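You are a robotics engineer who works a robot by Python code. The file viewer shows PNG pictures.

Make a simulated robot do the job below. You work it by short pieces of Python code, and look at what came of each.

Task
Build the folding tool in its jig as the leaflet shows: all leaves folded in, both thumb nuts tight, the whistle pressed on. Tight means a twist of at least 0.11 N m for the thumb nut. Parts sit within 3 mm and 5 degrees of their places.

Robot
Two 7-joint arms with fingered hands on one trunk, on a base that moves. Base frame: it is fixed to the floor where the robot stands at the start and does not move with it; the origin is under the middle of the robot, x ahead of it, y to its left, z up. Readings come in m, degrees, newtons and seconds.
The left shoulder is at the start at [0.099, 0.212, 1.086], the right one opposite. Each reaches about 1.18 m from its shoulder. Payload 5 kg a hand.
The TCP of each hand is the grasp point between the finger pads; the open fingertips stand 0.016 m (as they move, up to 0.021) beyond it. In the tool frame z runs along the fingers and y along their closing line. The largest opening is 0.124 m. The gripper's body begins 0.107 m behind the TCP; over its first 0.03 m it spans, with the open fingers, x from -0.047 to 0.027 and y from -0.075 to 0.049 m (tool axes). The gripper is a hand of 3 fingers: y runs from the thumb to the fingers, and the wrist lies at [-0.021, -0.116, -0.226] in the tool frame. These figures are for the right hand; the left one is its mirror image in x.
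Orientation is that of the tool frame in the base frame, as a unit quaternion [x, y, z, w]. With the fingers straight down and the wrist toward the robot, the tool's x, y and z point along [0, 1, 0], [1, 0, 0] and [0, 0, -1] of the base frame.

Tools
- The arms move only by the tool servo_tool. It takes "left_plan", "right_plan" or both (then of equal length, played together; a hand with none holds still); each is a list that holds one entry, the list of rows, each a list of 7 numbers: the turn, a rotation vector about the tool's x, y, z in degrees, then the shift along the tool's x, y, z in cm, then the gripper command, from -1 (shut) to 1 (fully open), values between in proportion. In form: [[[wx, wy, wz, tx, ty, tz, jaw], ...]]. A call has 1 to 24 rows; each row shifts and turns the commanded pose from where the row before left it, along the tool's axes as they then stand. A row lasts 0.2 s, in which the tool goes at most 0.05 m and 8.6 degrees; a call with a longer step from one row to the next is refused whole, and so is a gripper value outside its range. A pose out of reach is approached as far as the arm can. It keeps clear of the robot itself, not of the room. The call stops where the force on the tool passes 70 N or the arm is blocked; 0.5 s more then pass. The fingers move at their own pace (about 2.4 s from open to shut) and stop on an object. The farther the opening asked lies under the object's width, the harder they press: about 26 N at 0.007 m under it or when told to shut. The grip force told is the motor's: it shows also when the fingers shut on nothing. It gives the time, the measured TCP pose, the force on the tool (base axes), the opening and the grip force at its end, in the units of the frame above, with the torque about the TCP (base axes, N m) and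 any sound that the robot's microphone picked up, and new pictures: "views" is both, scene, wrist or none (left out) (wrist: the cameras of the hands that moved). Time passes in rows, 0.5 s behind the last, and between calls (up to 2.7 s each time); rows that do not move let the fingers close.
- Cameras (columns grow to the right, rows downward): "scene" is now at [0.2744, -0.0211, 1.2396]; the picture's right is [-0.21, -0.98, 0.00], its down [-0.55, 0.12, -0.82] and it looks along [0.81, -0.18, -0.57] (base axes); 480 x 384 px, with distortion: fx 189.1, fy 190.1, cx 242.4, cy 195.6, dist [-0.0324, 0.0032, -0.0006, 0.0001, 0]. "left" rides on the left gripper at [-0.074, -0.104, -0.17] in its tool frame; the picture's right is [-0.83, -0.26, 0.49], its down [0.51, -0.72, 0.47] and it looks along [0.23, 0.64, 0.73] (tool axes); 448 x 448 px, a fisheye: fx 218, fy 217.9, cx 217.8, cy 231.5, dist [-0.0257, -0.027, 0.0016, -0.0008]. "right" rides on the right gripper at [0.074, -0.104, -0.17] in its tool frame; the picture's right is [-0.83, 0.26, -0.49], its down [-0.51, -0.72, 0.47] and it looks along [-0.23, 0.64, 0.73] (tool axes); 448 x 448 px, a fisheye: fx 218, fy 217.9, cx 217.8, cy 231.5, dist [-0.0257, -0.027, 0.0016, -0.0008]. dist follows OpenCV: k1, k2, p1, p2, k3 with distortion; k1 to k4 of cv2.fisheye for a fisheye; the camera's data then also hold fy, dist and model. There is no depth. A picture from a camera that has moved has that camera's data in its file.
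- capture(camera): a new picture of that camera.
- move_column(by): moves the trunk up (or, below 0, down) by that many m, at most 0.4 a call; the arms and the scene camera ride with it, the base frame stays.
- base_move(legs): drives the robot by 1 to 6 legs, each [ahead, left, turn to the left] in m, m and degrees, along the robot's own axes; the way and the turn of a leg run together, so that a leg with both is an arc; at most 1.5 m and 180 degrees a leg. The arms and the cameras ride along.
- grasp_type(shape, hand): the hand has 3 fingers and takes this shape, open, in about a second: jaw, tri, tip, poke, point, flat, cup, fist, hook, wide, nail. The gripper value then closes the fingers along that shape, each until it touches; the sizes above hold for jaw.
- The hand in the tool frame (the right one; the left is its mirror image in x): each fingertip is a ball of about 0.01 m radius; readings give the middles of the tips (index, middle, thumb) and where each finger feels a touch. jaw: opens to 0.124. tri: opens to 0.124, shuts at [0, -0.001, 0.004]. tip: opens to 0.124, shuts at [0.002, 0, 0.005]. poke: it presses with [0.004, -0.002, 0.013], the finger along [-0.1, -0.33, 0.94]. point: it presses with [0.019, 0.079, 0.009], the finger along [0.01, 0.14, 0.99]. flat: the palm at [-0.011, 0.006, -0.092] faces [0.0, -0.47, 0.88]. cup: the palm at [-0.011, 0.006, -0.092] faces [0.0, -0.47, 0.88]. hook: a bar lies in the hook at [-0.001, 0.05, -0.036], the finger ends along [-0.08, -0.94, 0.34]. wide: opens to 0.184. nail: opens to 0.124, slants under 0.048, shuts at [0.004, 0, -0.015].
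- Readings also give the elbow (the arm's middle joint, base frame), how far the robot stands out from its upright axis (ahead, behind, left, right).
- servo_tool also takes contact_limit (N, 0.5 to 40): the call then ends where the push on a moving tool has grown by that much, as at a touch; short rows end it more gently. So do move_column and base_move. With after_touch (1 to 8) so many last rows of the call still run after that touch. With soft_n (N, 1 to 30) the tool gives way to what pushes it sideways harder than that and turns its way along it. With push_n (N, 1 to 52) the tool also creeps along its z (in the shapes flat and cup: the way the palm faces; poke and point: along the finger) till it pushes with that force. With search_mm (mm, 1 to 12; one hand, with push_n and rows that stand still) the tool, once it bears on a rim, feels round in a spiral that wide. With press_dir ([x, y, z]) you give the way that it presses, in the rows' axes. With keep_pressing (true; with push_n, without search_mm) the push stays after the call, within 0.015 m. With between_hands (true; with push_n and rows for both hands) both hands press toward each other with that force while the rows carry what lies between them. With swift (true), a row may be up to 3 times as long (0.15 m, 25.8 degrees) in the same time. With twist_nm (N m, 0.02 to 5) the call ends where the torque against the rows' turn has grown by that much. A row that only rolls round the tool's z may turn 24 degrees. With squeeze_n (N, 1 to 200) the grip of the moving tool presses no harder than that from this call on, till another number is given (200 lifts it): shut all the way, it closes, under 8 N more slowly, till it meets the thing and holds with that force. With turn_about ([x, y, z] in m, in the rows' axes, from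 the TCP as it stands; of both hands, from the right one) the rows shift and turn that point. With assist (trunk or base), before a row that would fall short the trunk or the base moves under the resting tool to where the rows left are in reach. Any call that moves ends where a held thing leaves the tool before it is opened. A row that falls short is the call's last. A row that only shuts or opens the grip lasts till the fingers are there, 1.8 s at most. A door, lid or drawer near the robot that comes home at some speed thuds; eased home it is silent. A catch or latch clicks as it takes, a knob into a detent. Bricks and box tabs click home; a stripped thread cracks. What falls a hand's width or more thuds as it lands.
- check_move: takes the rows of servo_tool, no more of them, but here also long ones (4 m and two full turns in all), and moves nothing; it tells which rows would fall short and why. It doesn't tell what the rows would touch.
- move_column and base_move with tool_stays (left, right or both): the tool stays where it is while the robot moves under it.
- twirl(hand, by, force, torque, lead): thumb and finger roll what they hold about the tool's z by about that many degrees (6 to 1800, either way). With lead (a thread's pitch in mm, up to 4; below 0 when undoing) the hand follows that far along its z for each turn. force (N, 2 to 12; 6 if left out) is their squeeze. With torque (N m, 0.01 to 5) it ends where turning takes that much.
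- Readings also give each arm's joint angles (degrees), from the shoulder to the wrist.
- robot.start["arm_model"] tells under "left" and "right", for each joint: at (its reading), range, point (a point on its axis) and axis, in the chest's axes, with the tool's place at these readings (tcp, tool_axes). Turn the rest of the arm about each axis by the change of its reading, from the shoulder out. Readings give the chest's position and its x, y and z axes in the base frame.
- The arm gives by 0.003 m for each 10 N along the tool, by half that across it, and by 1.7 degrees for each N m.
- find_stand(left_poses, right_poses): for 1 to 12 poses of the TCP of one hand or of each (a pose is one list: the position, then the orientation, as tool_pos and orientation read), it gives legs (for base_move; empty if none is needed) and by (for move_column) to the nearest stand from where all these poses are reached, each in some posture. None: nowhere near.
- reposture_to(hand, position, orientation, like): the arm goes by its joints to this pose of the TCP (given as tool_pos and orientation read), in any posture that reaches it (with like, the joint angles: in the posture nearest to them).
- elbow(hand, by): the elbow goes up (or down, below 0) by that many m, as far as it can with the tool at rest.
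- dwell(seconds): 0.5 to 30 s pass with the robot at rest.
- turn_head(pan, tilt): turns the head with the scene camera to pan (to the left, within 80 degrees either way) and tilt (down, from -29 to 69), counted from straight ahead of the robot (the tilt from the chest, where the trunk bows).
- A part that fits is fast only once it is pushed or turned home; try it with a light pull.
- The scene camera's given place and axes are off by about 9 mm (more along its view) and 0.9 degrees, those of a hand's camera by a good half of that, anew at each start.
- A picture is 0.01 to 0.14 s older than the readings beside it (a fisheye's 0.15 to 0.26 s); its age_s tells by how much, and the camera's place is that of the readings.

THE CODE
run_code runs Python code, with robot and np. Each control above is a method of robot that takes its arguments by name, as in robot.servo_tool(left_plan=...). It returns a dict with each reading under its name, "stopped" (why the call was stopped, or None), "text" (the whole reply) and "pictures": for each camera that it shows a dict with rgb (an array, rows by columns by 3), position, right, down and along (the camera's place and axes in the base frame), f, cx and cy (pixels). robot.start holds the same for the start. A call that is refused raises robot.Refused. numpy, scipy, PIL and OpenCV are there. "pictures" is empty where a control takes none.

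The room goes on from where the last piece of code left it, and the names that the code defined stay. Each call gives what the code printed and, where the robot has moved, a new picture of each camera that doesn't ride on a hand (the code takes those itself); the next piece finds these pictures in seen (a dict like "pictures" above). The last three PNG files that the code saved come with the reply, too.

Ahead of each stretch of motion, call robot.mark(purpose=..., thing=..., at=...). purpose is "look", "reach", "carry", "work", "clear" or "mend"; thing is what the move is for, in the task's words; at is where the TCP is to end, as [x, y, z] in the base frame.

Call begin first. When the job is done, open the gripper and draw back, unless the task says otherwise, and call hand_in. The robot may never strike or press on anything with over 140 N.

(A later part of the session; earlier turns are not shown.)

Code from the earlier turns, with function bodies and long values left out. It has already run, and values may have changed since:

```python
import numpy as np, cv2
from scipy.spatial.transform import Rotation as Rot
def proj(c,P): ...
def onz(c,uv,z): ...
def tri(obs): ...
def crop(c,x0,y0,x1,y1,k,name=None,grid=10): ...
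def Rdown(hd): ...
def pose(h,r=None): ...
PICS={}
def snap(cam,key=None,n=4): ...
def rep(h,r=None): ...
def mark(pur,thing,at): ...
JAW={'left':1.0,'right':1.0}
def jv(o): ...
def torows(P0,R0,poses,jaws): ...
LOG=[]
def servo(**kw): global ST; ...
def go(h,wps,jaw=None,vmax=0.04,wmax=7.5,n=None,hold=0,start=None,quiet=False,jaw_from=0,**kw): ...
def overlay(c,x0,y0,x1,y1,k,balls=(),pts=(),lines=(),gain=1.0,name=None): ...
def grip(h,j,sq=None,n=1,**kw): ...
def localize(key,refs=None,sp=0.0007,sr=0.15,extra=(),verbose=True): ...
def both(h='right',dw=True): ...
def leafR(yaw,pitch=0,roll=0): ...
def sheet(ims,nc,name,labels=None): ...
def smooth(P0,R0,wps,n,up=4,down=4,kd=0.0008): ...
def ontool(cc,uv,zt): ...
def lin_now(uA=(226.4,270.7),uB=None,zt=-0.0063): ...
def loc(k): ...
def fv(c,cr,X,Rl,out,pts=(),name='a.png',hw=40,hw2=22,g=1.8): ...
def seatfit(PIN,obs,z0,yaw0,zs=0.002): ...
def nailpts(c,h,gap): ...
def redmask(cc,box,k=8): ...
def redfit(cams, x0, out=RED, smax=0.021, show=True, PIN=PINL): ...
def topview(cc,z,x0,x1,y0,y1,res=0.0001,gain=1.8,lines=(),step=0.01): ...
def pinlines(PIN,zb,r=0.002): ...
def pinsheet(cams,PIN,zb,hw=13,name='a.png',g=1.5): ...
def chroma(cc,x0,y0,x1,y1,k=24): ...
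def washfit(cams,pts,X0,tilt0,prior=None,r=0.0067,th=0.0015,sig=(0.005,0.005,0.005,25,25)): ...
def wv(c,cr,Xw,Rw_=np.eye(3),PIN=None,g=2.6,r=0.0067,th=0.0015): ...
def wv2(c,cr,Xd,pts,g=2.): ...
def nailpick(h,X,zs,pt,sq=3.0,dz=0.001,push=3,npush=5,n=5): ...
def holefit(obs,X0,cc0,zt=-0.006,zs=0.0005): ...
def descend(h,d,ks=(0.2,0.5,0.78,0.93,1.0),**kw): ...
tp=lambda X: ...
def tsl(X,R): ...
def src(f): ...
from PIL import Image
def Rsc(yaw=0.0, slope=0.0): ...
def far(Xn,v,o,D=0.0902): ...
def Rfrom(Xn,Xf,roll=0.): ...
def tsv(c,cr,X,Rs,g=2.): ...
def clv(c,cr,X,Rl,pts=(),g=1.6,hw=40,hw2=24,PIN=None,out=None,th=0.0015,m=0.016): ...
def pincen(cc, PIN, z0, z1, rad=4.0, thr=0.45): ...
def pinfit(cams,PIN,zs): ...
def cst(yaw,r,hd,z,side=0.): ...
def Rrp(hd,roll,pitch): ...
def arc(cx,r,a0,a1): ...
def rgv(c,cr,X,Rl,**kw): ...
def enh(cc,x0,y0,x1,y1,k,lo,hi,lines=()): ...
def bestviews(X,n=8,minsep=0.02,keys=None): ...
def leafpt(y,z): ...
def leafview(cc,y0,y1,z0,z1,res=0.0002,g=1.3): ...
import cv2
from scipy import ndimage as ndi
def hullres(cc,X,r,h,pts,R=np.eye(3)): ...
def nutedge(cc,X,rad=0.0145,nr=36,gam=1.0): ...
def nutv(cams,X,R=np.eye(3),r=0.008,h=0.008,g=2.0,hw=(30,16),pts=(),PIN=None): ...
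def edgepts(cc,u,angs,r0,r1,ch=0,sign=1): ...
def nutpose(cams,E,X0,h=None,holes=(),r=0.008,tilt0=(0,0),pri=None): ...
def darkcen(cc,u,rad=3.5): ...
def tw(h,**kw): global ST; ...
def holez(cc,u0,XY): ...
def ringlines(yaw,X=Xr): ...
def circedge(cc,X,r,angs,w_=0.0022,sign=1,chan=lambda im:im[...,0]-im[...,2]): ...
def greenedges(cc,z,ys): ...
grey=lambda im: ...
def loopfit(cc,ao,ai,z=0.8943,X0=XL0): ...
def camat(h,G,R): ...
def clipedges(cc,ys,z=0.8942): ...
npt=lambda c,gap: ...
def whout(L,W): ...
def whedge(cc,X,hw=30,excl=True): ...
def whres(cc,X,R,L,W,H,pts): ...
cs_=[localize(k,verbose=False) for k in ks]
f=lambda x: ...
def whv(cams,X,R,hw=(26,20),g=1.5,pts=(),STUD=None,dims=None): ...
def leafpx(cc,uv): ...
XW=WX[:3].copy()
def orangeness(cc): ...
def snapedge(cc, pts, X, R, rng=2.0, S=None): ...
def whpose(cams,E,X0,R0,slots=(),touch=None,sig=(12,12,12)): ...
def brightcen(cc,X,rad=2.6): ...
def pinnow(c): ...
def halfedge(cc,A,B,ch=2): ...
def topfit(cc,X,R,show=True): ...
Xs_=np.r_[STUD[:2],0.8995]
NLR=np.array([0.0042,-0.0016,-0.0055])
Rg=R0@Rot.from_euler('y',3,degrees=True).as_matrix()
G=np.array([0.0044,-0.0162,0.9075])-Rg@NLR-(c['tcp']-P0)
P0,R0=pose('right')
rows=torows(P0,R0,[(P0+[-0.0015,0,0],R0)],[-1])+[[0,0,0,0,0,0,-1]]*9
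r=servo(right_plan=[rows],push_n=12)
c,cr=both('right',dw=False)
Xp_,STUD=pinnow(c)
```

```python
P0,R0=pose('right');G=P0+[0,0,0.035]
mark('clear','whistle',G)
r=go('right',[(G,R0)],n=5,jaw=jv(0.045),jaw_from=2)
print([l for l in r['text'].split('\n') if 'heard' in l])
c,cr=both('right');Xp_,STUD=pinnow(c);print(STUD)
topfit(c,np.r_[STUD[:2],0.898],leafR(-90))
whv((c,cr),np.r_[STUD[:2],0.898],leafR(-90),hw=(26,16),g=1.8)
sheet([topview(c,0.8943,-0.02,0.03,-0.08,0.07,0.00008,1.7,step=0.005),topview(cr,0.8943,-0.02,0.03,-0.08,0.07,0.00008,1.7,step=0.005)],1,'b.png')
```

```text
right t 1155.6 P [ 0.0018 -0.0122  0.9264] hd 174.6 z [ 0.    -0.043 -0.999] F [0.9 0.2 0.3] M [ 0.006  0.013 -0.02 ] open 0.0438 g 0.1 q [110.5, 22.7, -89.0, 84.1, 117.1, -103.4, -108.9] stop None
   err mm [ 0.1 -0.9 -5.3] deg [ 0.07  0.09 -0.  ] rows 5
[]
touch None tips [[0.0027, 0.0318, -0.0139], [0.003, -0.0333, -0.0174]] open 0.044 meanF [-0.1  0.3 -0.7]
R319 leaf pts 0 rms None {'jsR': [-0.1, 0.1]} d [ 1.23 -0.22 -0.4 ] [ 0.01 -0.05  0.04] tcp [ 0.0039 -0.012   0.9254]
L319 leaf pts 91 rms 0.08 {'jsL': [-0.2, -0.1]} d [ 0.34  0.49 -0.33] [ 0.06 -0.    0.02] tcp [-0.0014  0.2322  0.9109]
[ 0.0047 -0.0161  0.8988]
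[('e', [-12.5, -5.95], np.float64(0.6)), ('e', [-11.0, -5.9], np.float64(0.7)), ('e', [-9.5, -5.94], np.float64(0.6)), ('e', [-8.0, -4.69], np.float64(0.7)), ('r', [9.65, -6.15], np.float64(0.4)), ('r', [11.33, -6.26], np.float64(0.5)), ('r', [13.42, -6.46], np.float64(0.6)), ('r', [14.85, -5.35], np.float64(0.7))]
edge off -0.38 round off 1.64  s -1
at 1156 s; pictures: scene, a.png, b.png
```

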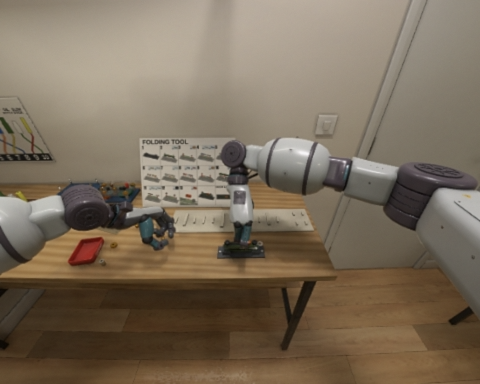

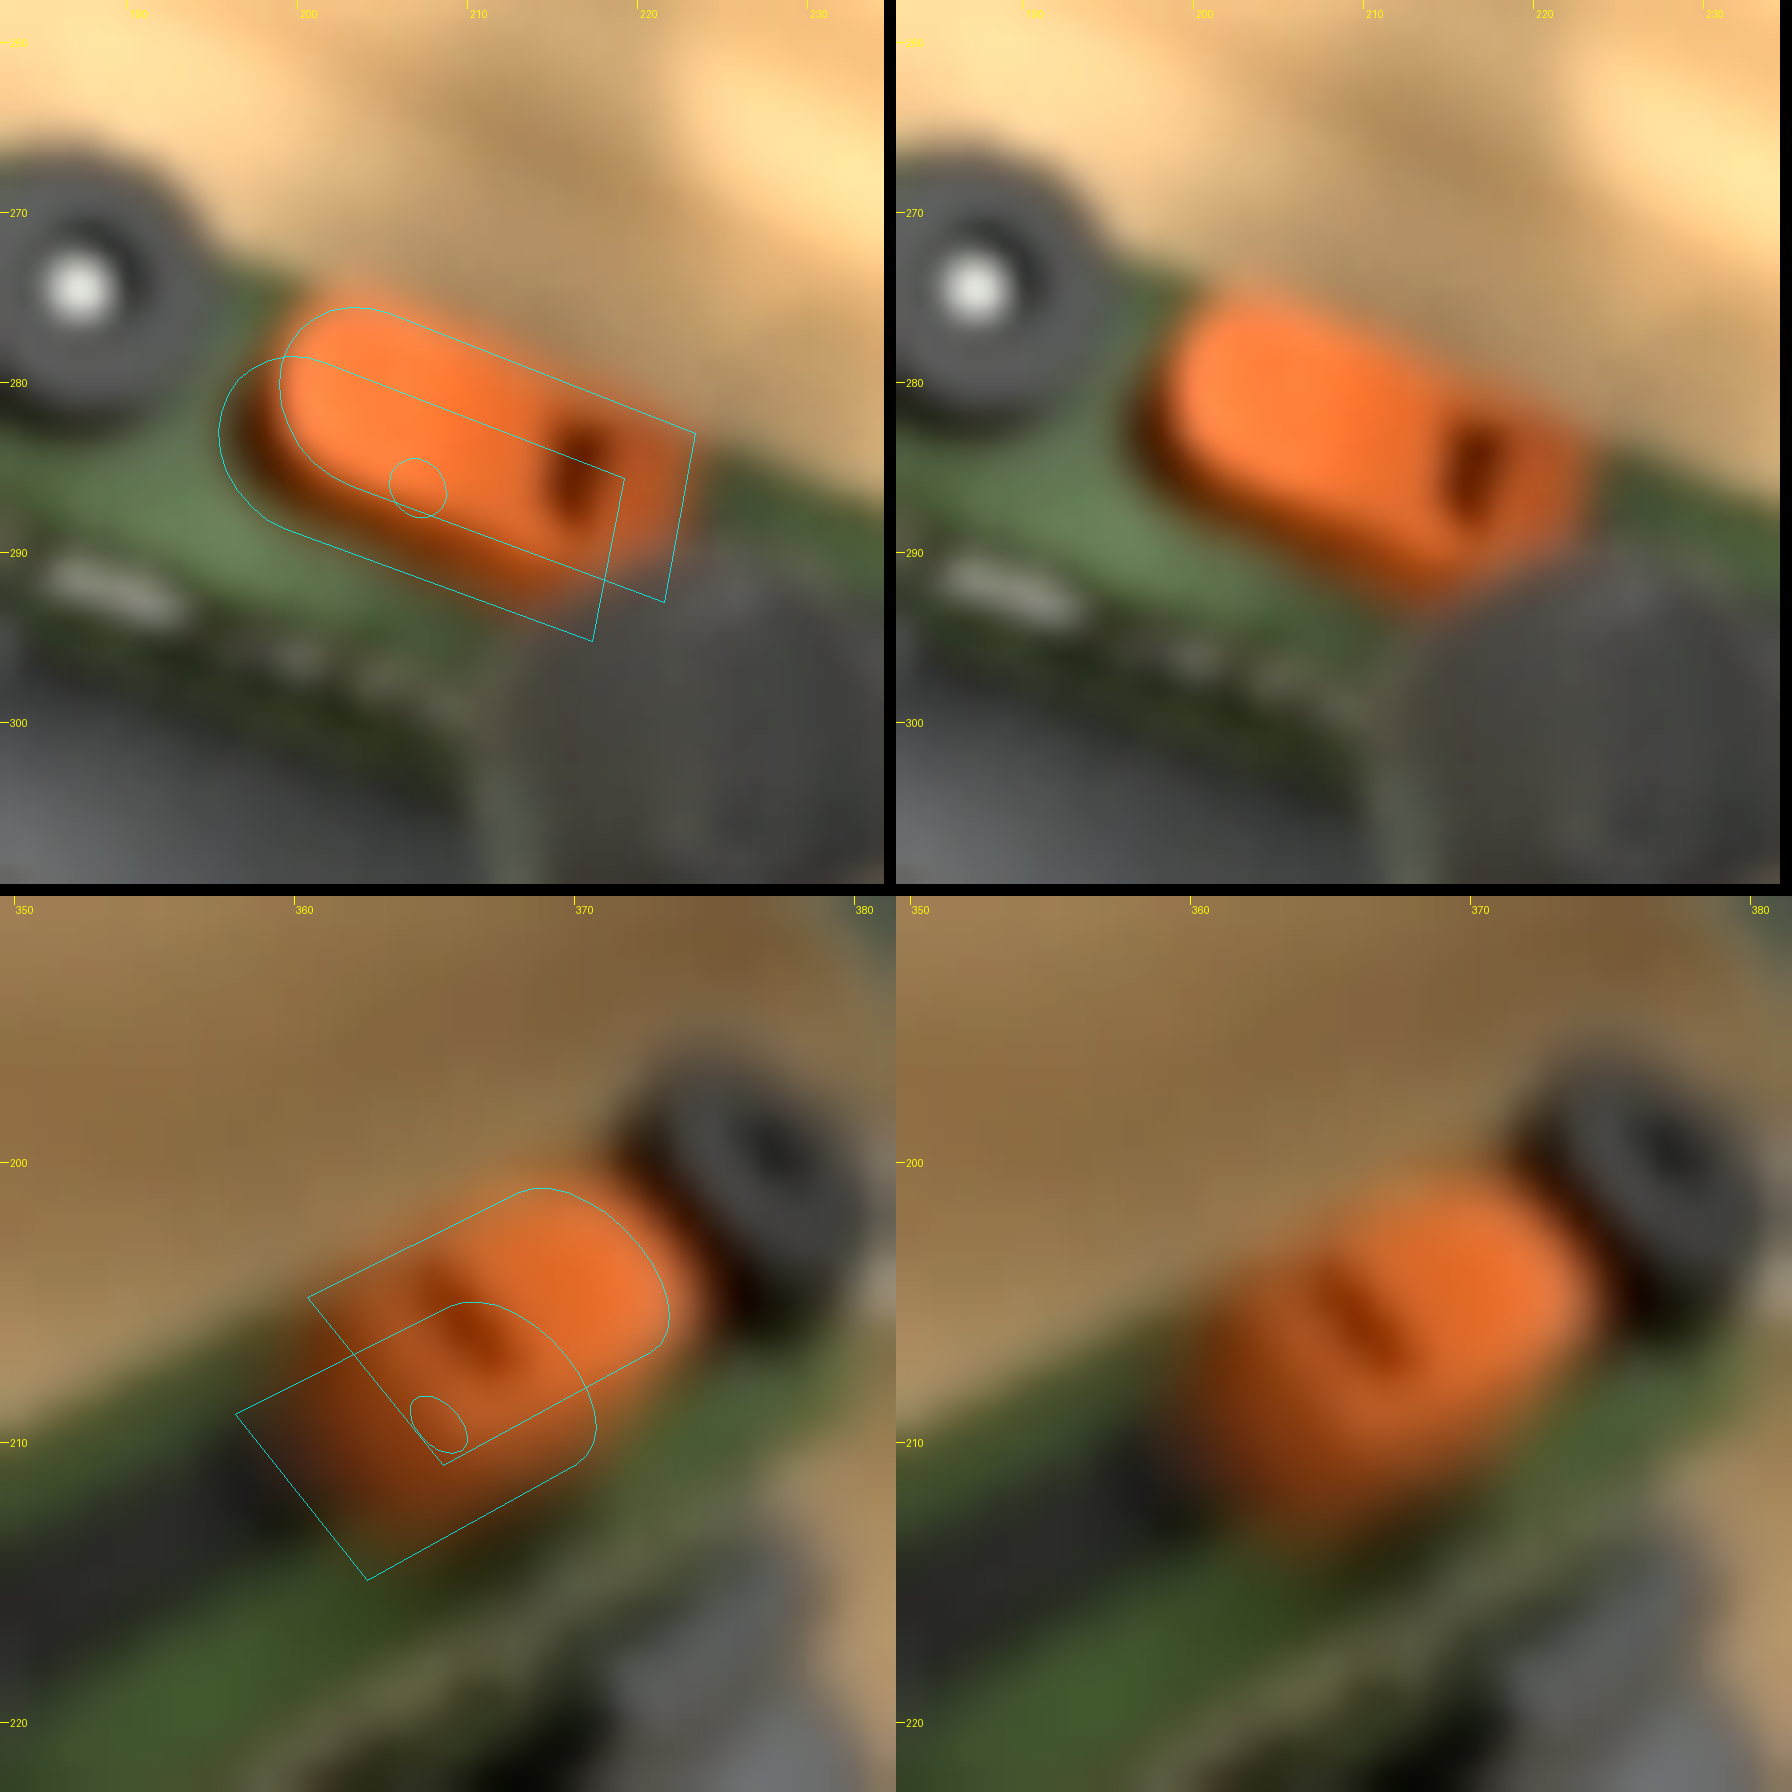

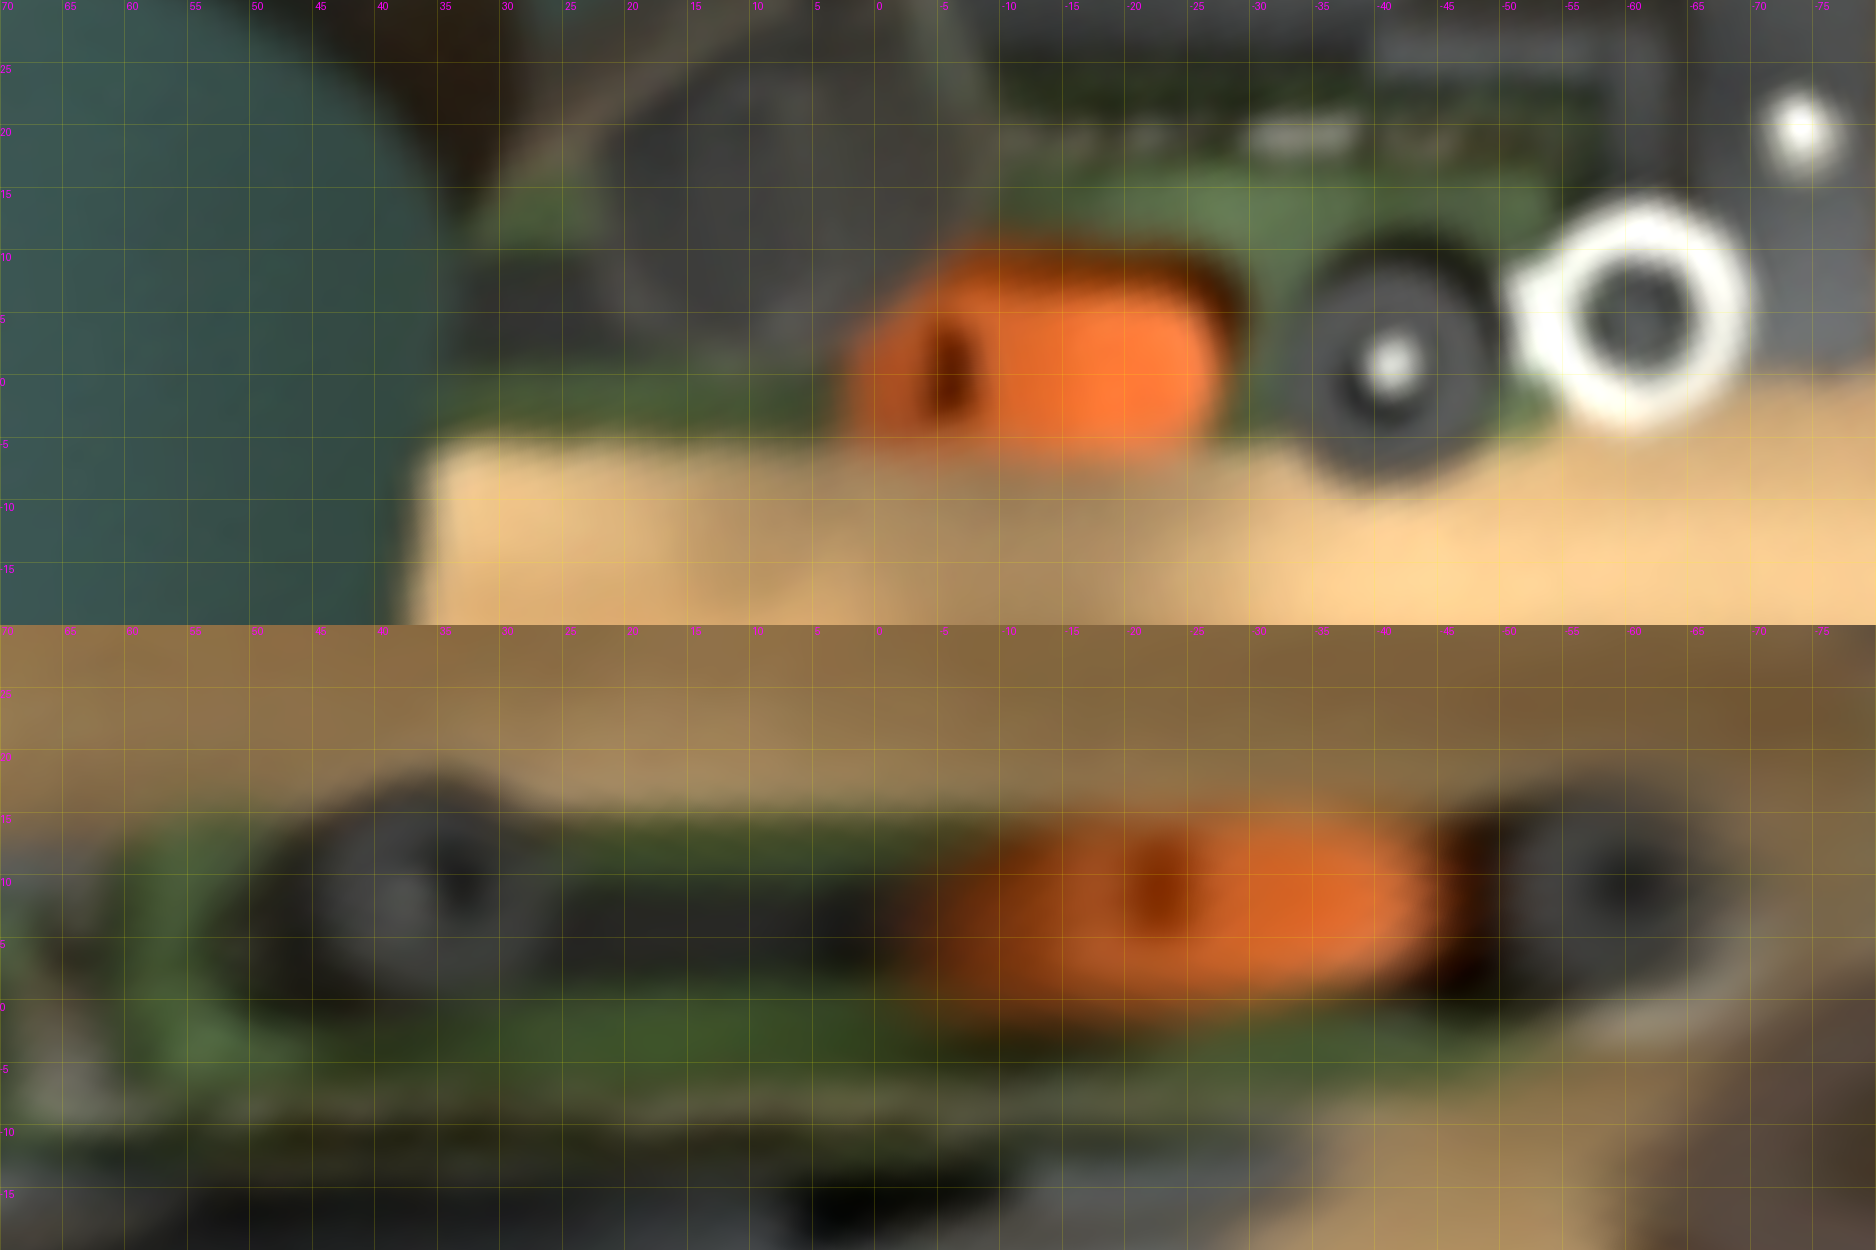

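```python
def slotcen(cc,X,rad):
    u=proj(cc,X);im=cc['rgb'].astype(float)[...,0];U,V=np.meshgrid(np.arange(int(u[0])-8,int(u[0])+10),np.arange(int(u[1])-8,int(u[1])+10))
    B0=ndi.grey_closing(im,size=(7,7))-im
    for _ in range(4):
        ok=np.hypot(U-u[0],V-u[1])<rad;B=B0[V,U];W=np.clip(B-0.45*B[ok].max(),0,None)*ok;u=np.array([(W*U).sum(),(W*V).sum()])/W.sum()
    return u
Xsl=XW+leafR(116.1)@[-0.0068,0,0.004]
obs=[(cc,slotcen(cc,Xsl,4.5)) for cc in cs_+[localize('R311',verbose=False)]];Xm,res=tri(obs);print('on mat',Xm,'above mat',Xm[2]-0.8548,'along',((Xm-XW)@leafR(116.1)).round(4),res)
X0=np.array([0.0047,-0.0095,0.9025])
u316=slotcen(localize('L316',verbose=False),X0+[0,0,0.001],2.6);uR=slotcen(c,X0,4.5);uL=slotcen(cr,X0,2.6);print(u316,uL,uR)
# right camera shifted so that the pin it sees lies where it was triangulated
Xa,res=tri([(c,uR),(cr,uL)]);print('now',Xa,'above scale',Xa[2]-0.893,res)
print('left cam only, y fixed: before',onz(localize('L316',verbose=False),u316,0.9025),'after',onz(cr,uL,0.9025))
sheet([overlay(localize(k,verbose=False),354,194,382,218,30,gain=2.2) for k in ('L316','L319')],2,'a.png')
```

```text
on mat [ 0.1484 -0.1939  0.8646] above mat 0.009848091544946813 along [-0.0059  0.0001  0.0051] [array([1., 0.]), array([-0.3, -0.3]), array([-0.4, -0.1]), array([-0.3, -0.7]), array([0.2, 0.1]), array([-0.2, -0.3])]
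[366.1061 203.9061] [366.298  205.9754] [216.4984 285.0545]
now [ 0.0045 -0.0102  0.9041] above scale 0.011130858528125787 [array([-0. , -0.1]), array([-0.1, -0. ])]
left cam only, y fixed: before [ 0.0081 -0.0153  0.9025] after [ 0.005  -0.0124  0.9025]
at 1156 s; pictures: a.png
```

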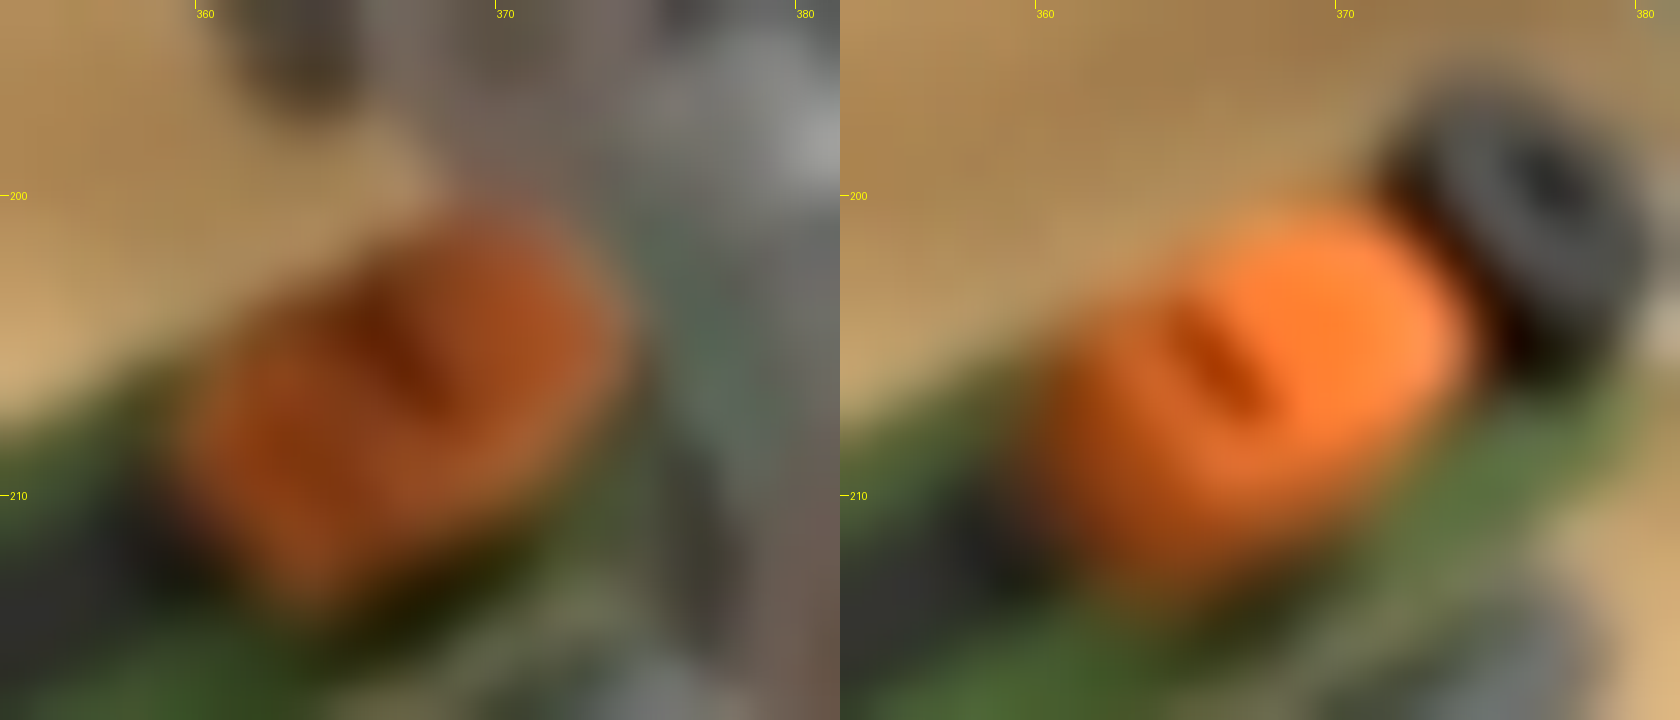

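```python
print([(rr_['t'],rr_.get('heard')) for kw,rr_ in LOG if rr_.get('heard')])
def sideview(cc,x,y0=-0.065,y1=0.065,z0=0.858,z1=0.9,res=0.00008,g=2.4):
    ys=np.arange(y1,y0,-res);zs=np.arange(z1,z0,-res);Y,Z=np.meshgrid(ys,zs);uv=proj(cc,np.stack([0*Y+x,Y,Z],-1)).astype(np.float32)
    return Image.fromarray(np.clip(cv2.remap(cc['rgb'].astype(np.float32),uv[...,0],uv[...,1],cv2.INTER_CUBIC)*g,0,255).astype(np.uint8))
ks=['R285','R294','L299','L306']
sheet([sideview(localize(k,verbose=False),-0.006) for k in ks],1,'a.png',ks)
sheet([sideview(c,0.0155),sideview(localize('R313',verbose=False),0.0155)],1,'b.png')
```

```text
[(1154.2, 'snap')]
at 1156 s; pictures: a.png, b.png
```

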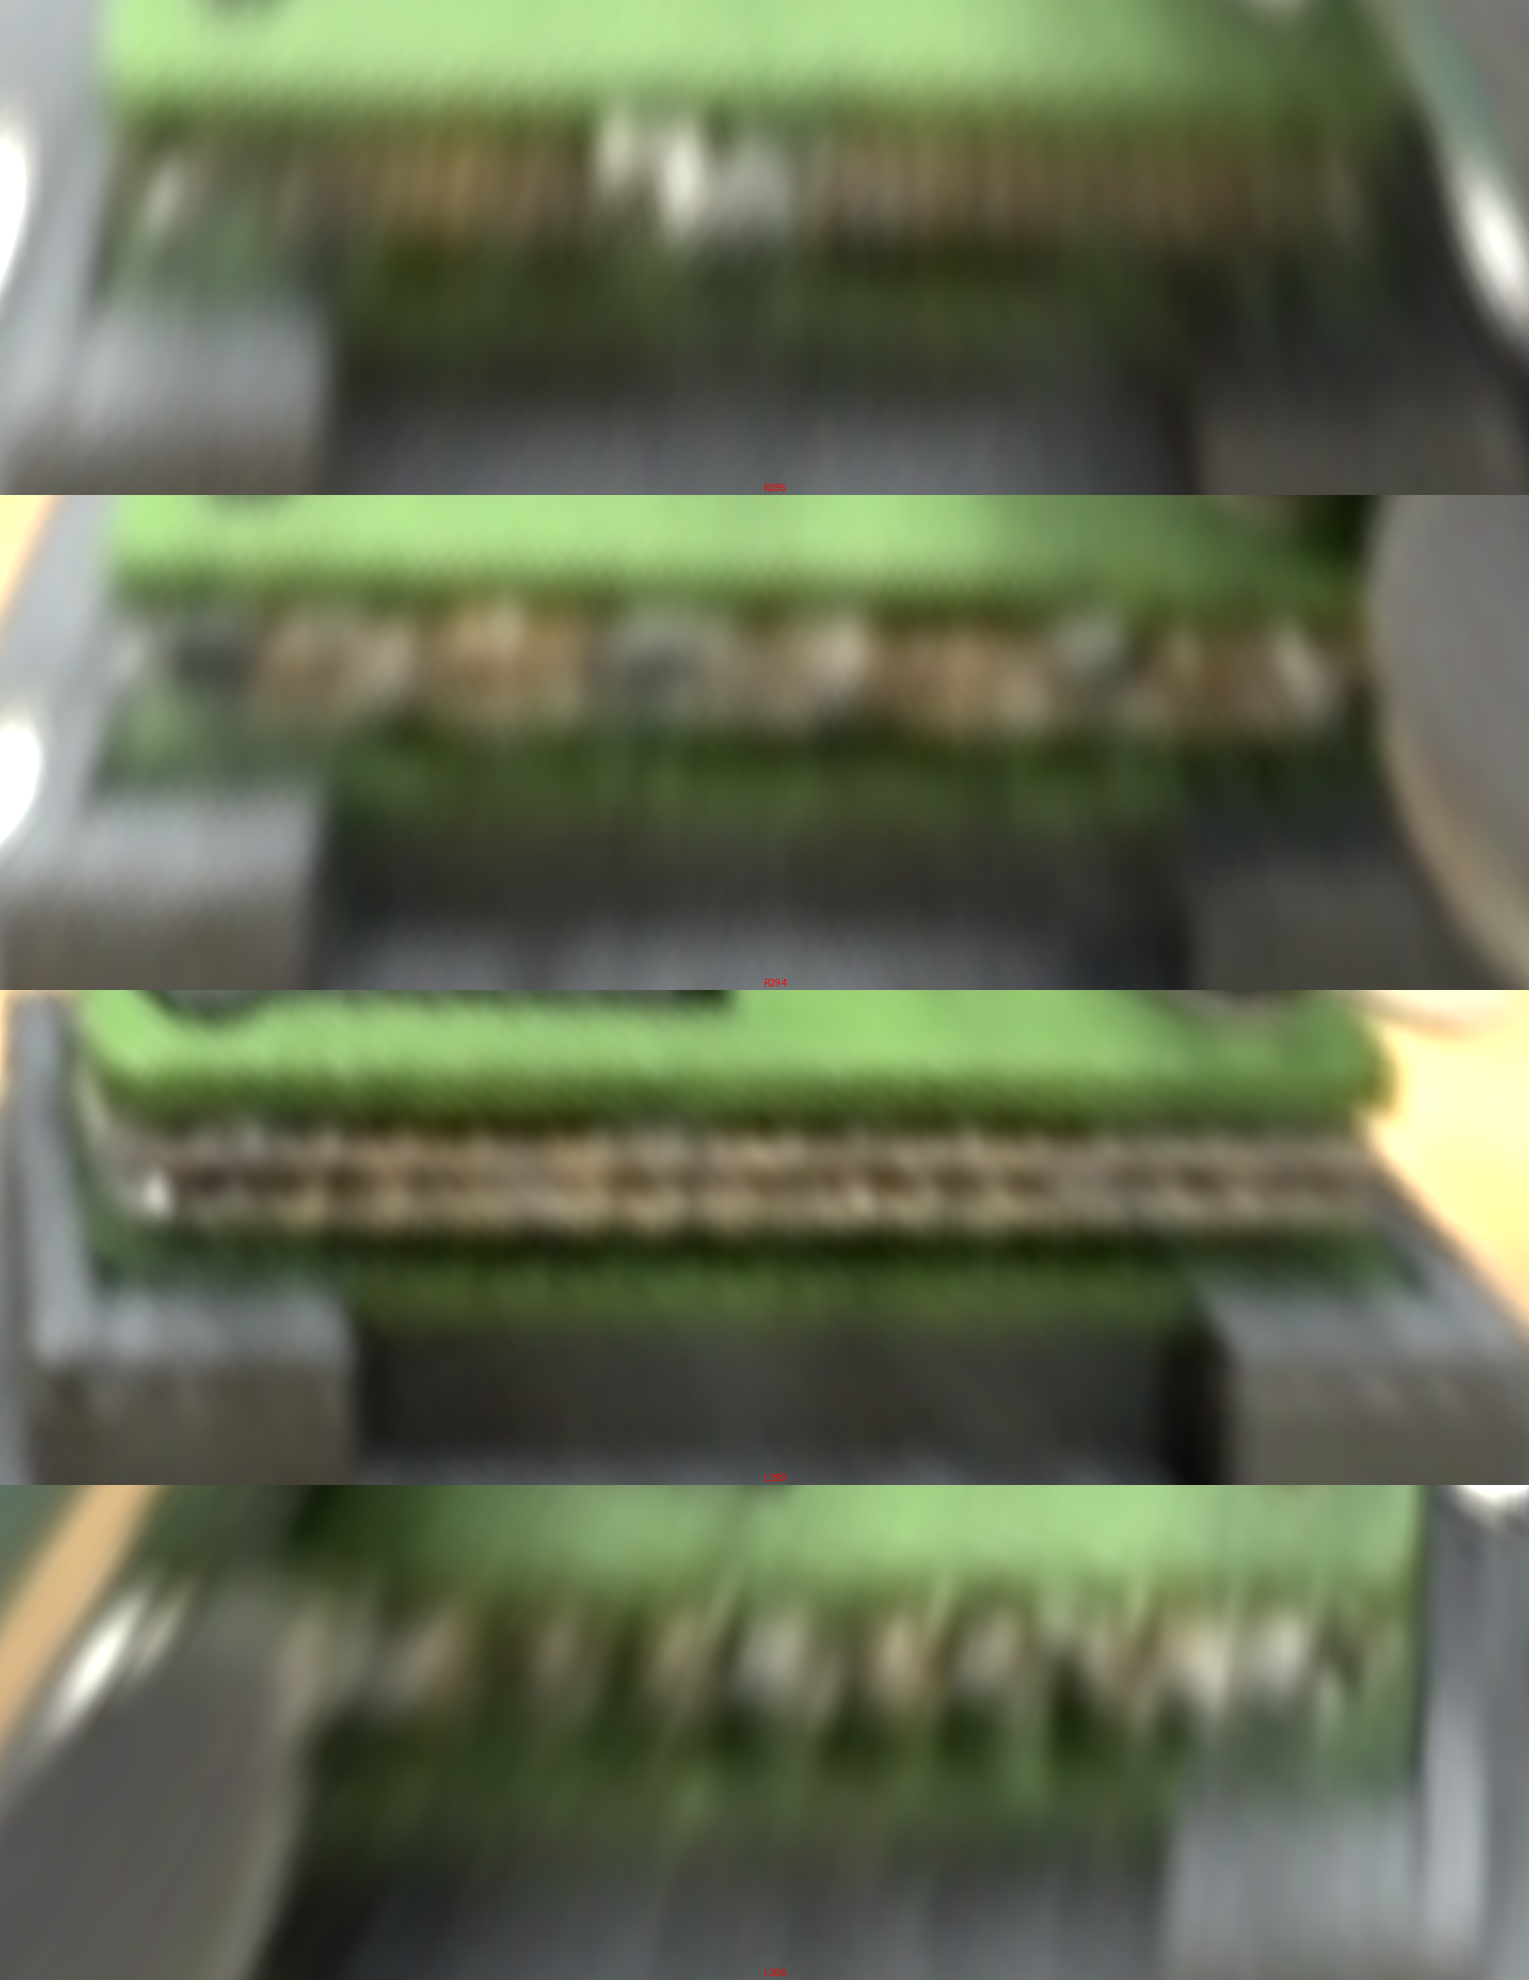

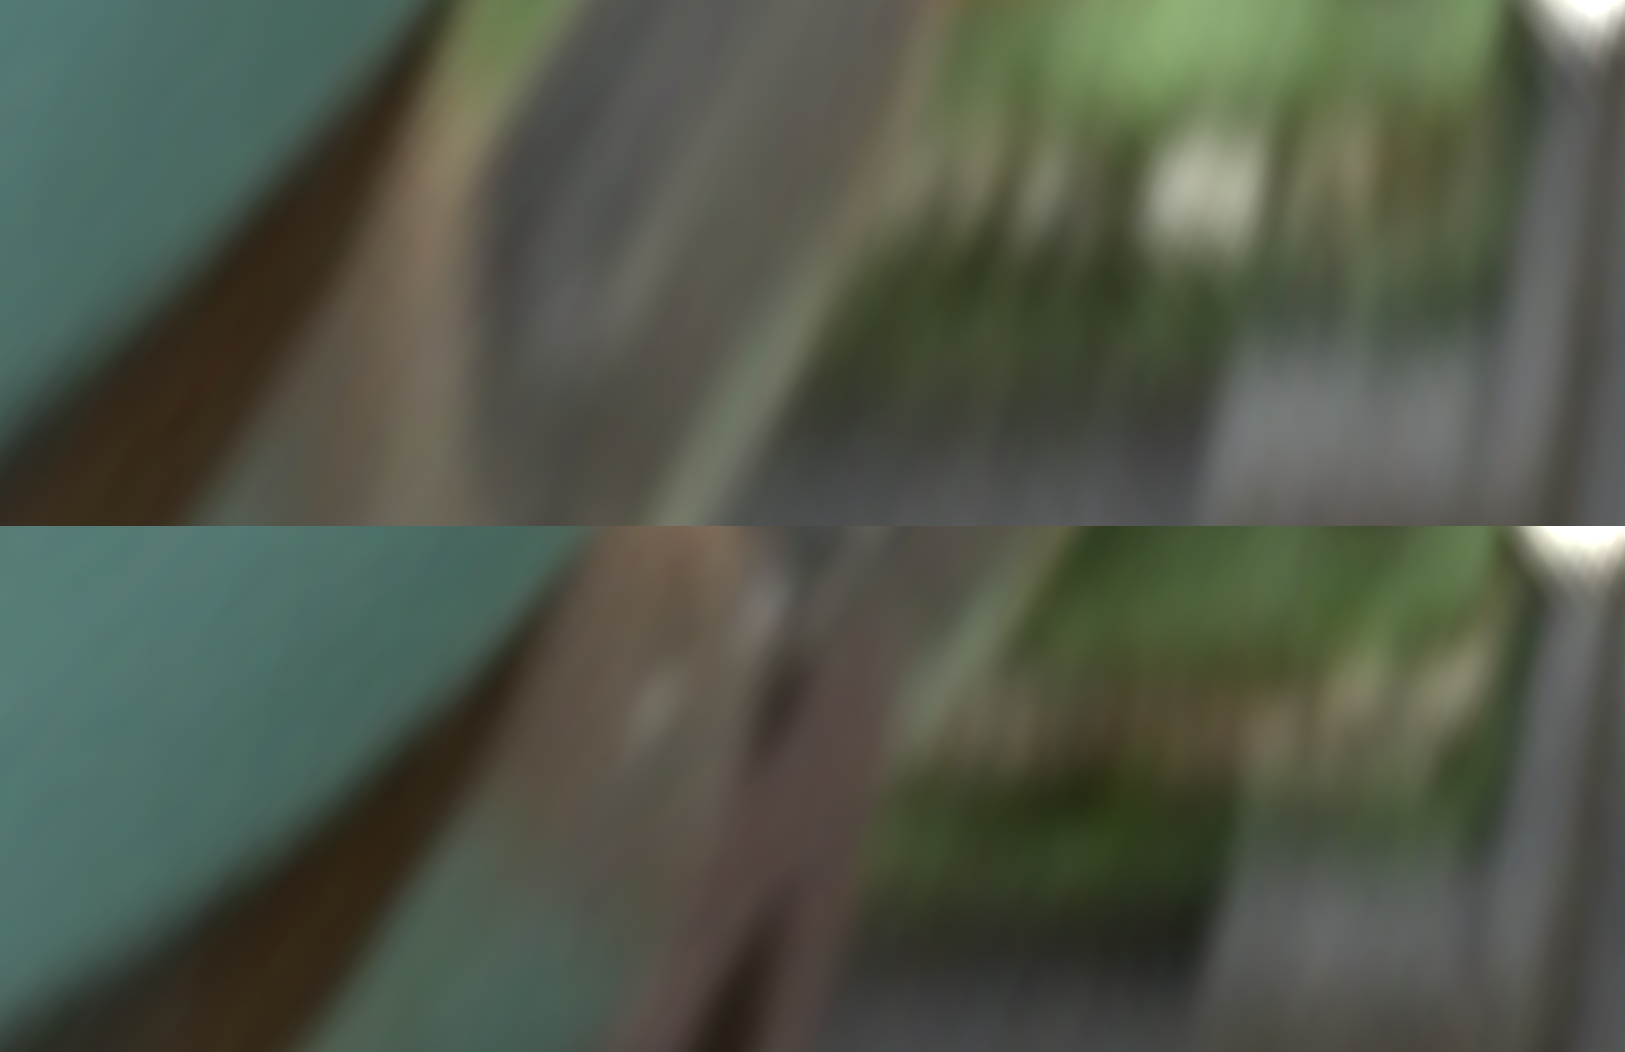

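```python
N=14
P0,R0=pose('right');P1,R1=pose('left')
GR=(np.array([-0.04,-0.20,1.01]),Rdown(100));GL_=(P1+[-0.04,0.02,0.08],R1)
pr=smooth(P0,R0,[(P0+[-0.005,-0.03,0.045],Rdown(160)),GR],N,3,4,kd=0.002);pl=smooth(P1,R1,[GL_],N,3,4)
JAW['right']=JAW['left']=1.0
rr=torows(P0,R0,pr,[jv(0.045)]*2+[1.0]*(N-2));rl=torows(P1,R1,pl,[jv(0.016)]*3+[1.0]*(N-3))
t_=robot.check_move(right_plan=[rr],left_plan=[rl])['text'];print(t_,max(np.linalg.norm(r_[:3]) for r_ in rr))
if t_.startswith('every row'):
    mark('clear','folding tool',GR[0])
    r=servo(right_plan=[rr],left_plan=[rl]);rep('right');rep('left')
    c,cr=both('right')
    sheet([crop(c,0,0,448,448,2,grid=50),crop(cr,0,0,448,448,2,grid=50)],2,'a.png')
    sheet([topview(c,0.8943,-0.025,0.035,-0.08,0.07,0.00008,1.7,step=0.005),topview(cr,0.8943,-0.025,0.035,-0.08,0.07,0.00008,1.7,step=0.005)],1,'b.png')
```

```text
every row is in reach
left fingertips at the last pose, as now bent (base frame): [[0.701, 0.262, 1.004], [0.702, 0.301, 1.037], [0.672, 0.281, 1.01]]
right fingertips at the last pose, as now bent (base frame): [[0.523, -0.119, 1.025], [0.53, -0.158, 1.068], [0.51, -0.183, 1.028]] 7.74385824162789
right t 1159.4 P [-0.04   -0.1992  1.01  ] hd 100.0 z [-0.002 -0.009 -1.   ] F [ 0.1 -0.5 -0.9] M [ 0.03  -0.021  0.01 ] open 0.1171 g 0.0 q [113.2, 62.0, -83.0, 110.9, 118.4, -71.1, -55.4] stop None
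left t 1159.4 P [-0.0411  0.2511  0.9914] hd -6.8 z [-0.162 -0.418 -0.894] F [-0.1  1.   0.3] M [ 0.035 -0.008 -0.03 ] open 0.1144 g 0.1 q [97.1, 78.5, -71.2, 125.7, 81.4, -53.3, 51.4] stop None
touch None tips [[0.0007, 0.071, 0.0034], [0.0004, -0.0719, 0.0016]] open 0.1171 meanF [0.5 0.2 0.4]
R320 leaf pts 0 rms None {'jsR': [0.1, 0.0]} d [0.73 0.03 0.24] [ 0.03 -0.09 -0.07] tcp [-0.0401 -0.2004  1.0099]
L320 leaf pts 93 rms 0.1 {'jsL': [-0.2, -0.2]} d [ 0.53  0.48 -0.02] [ 0.05 -0.03  0.07] tcp [-0.0411  0.2515  0.991 ]
at 1160 s; pictures: scene, a.png, b.png
```

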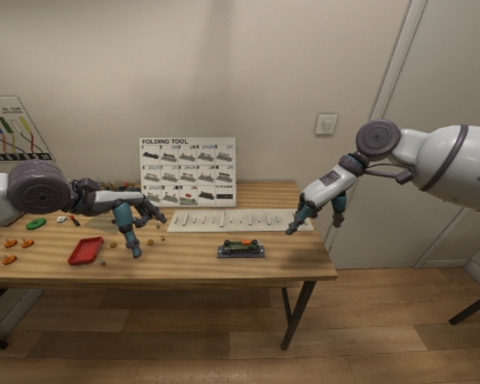

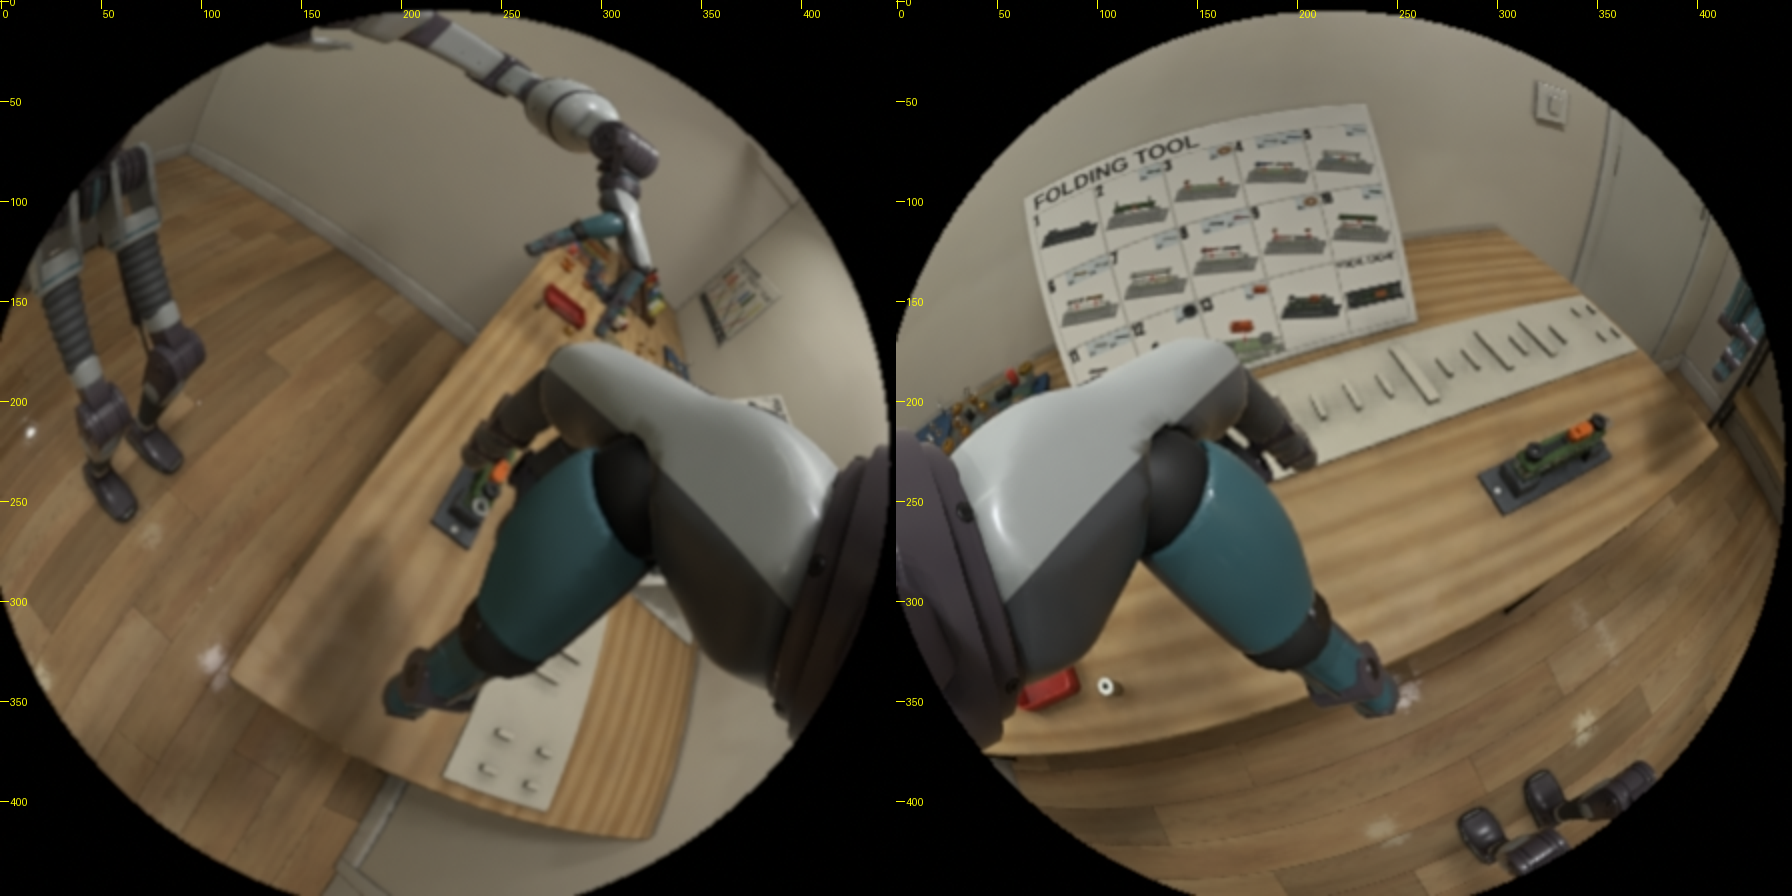

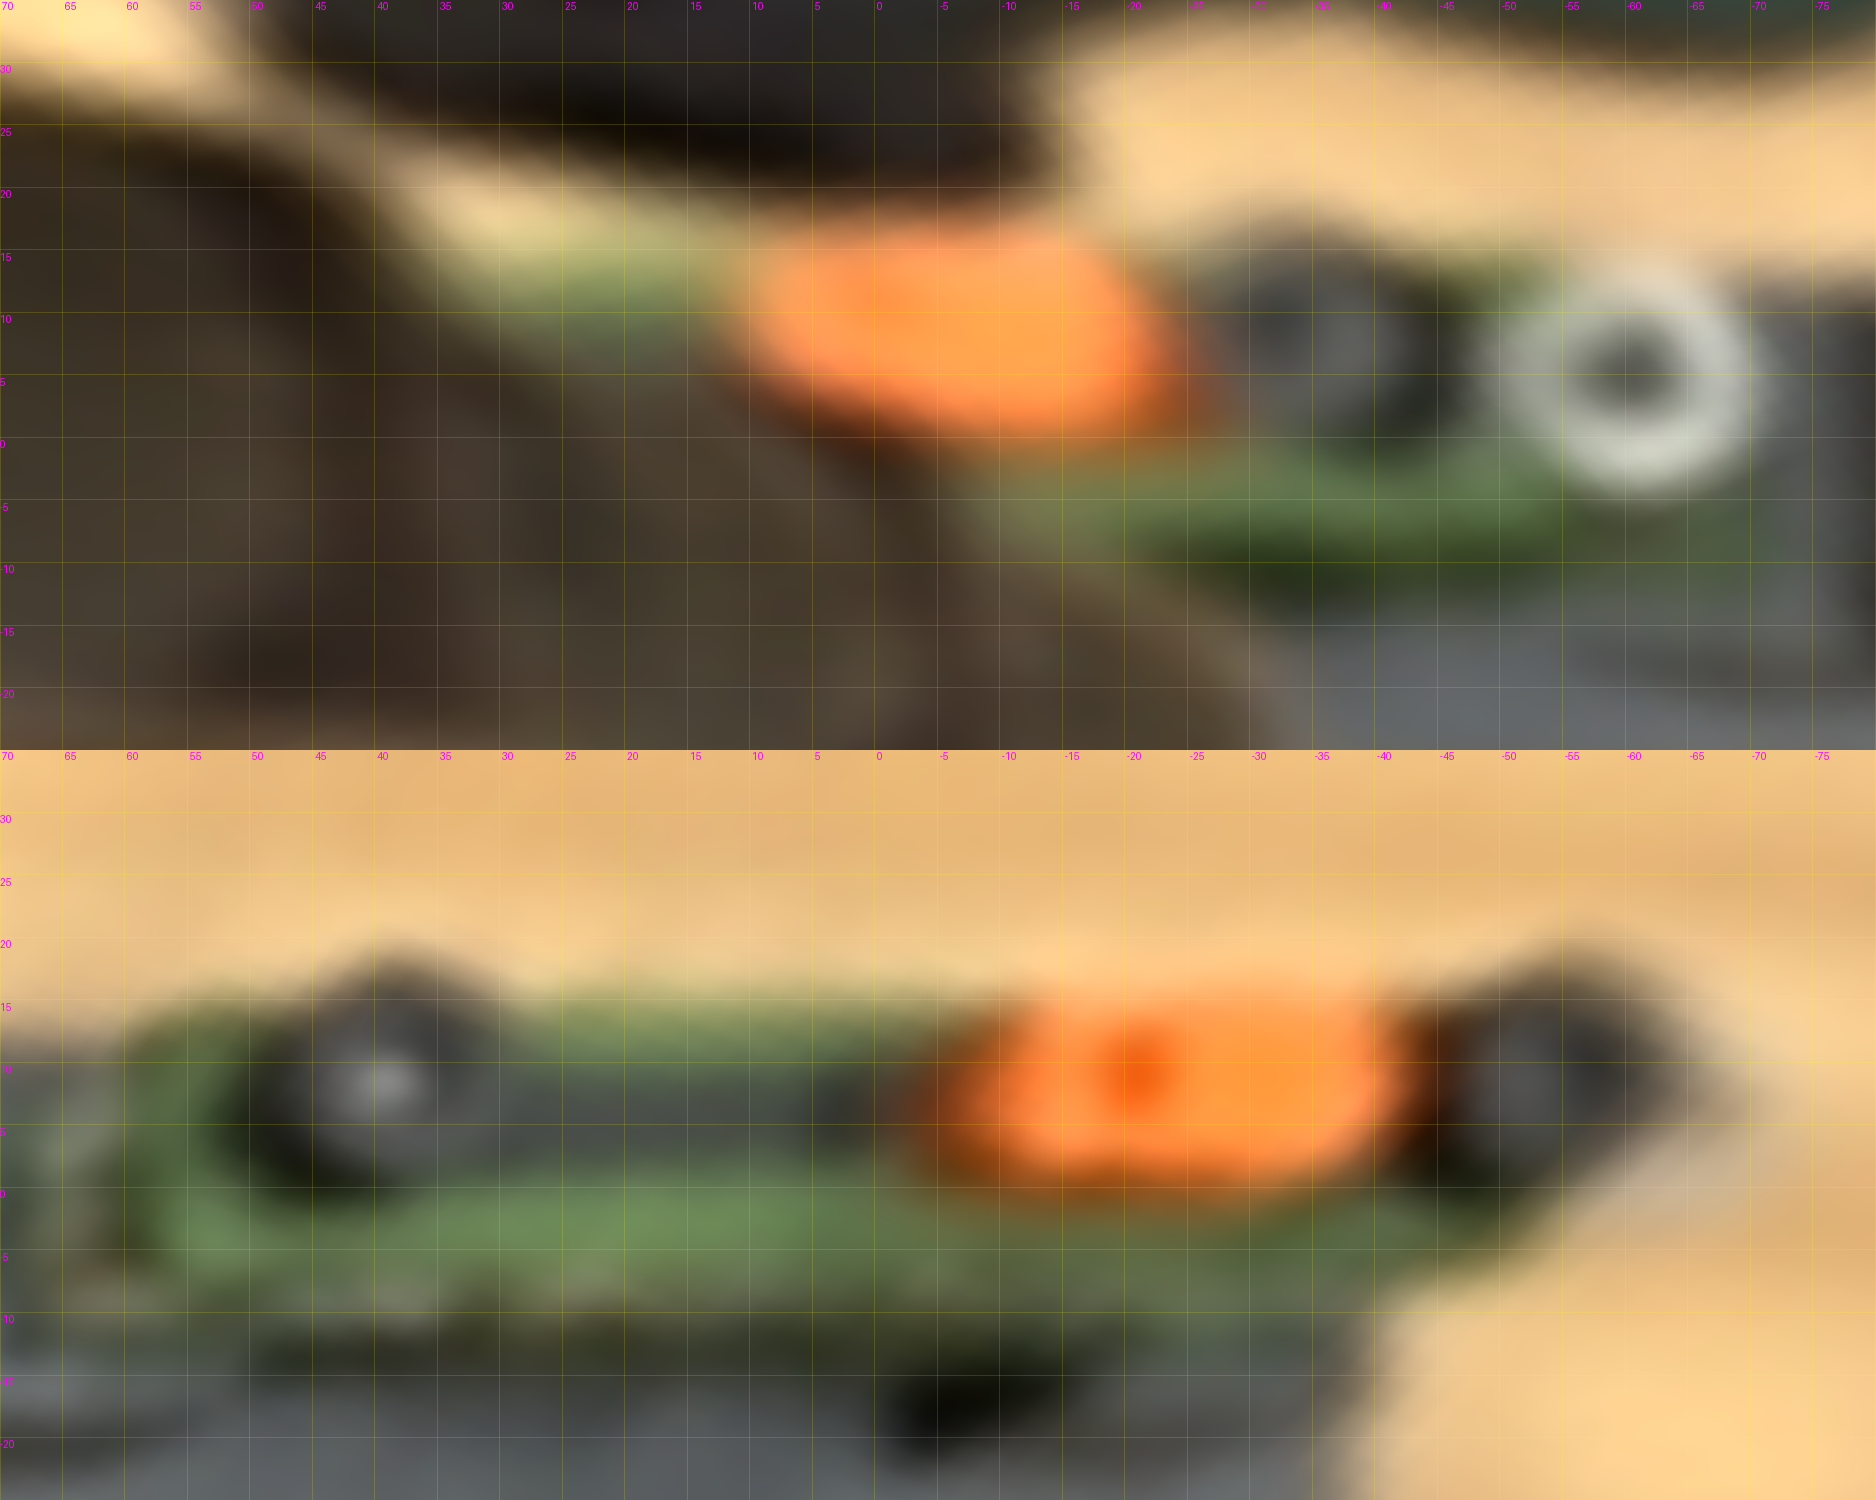

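```python
sk=[k for k,v in PICS.items() if isinstance(v,dict) and v.get('cam')=='scene'];print(sk)
s1=snap('scene')
ims=[]
for cc in [PICS[k] for k in sk[:2]]+[s1]:
    ims.append(topview(cc,0.855,-0.1,0.36,-0.32,1.0,0.0008,1.3,step=0.1))
sheet(ims,1,'a.png',sk[:2]+['now'])
```

```text
['S1', 'S0']
at 1162 s; pictures: a.png
```

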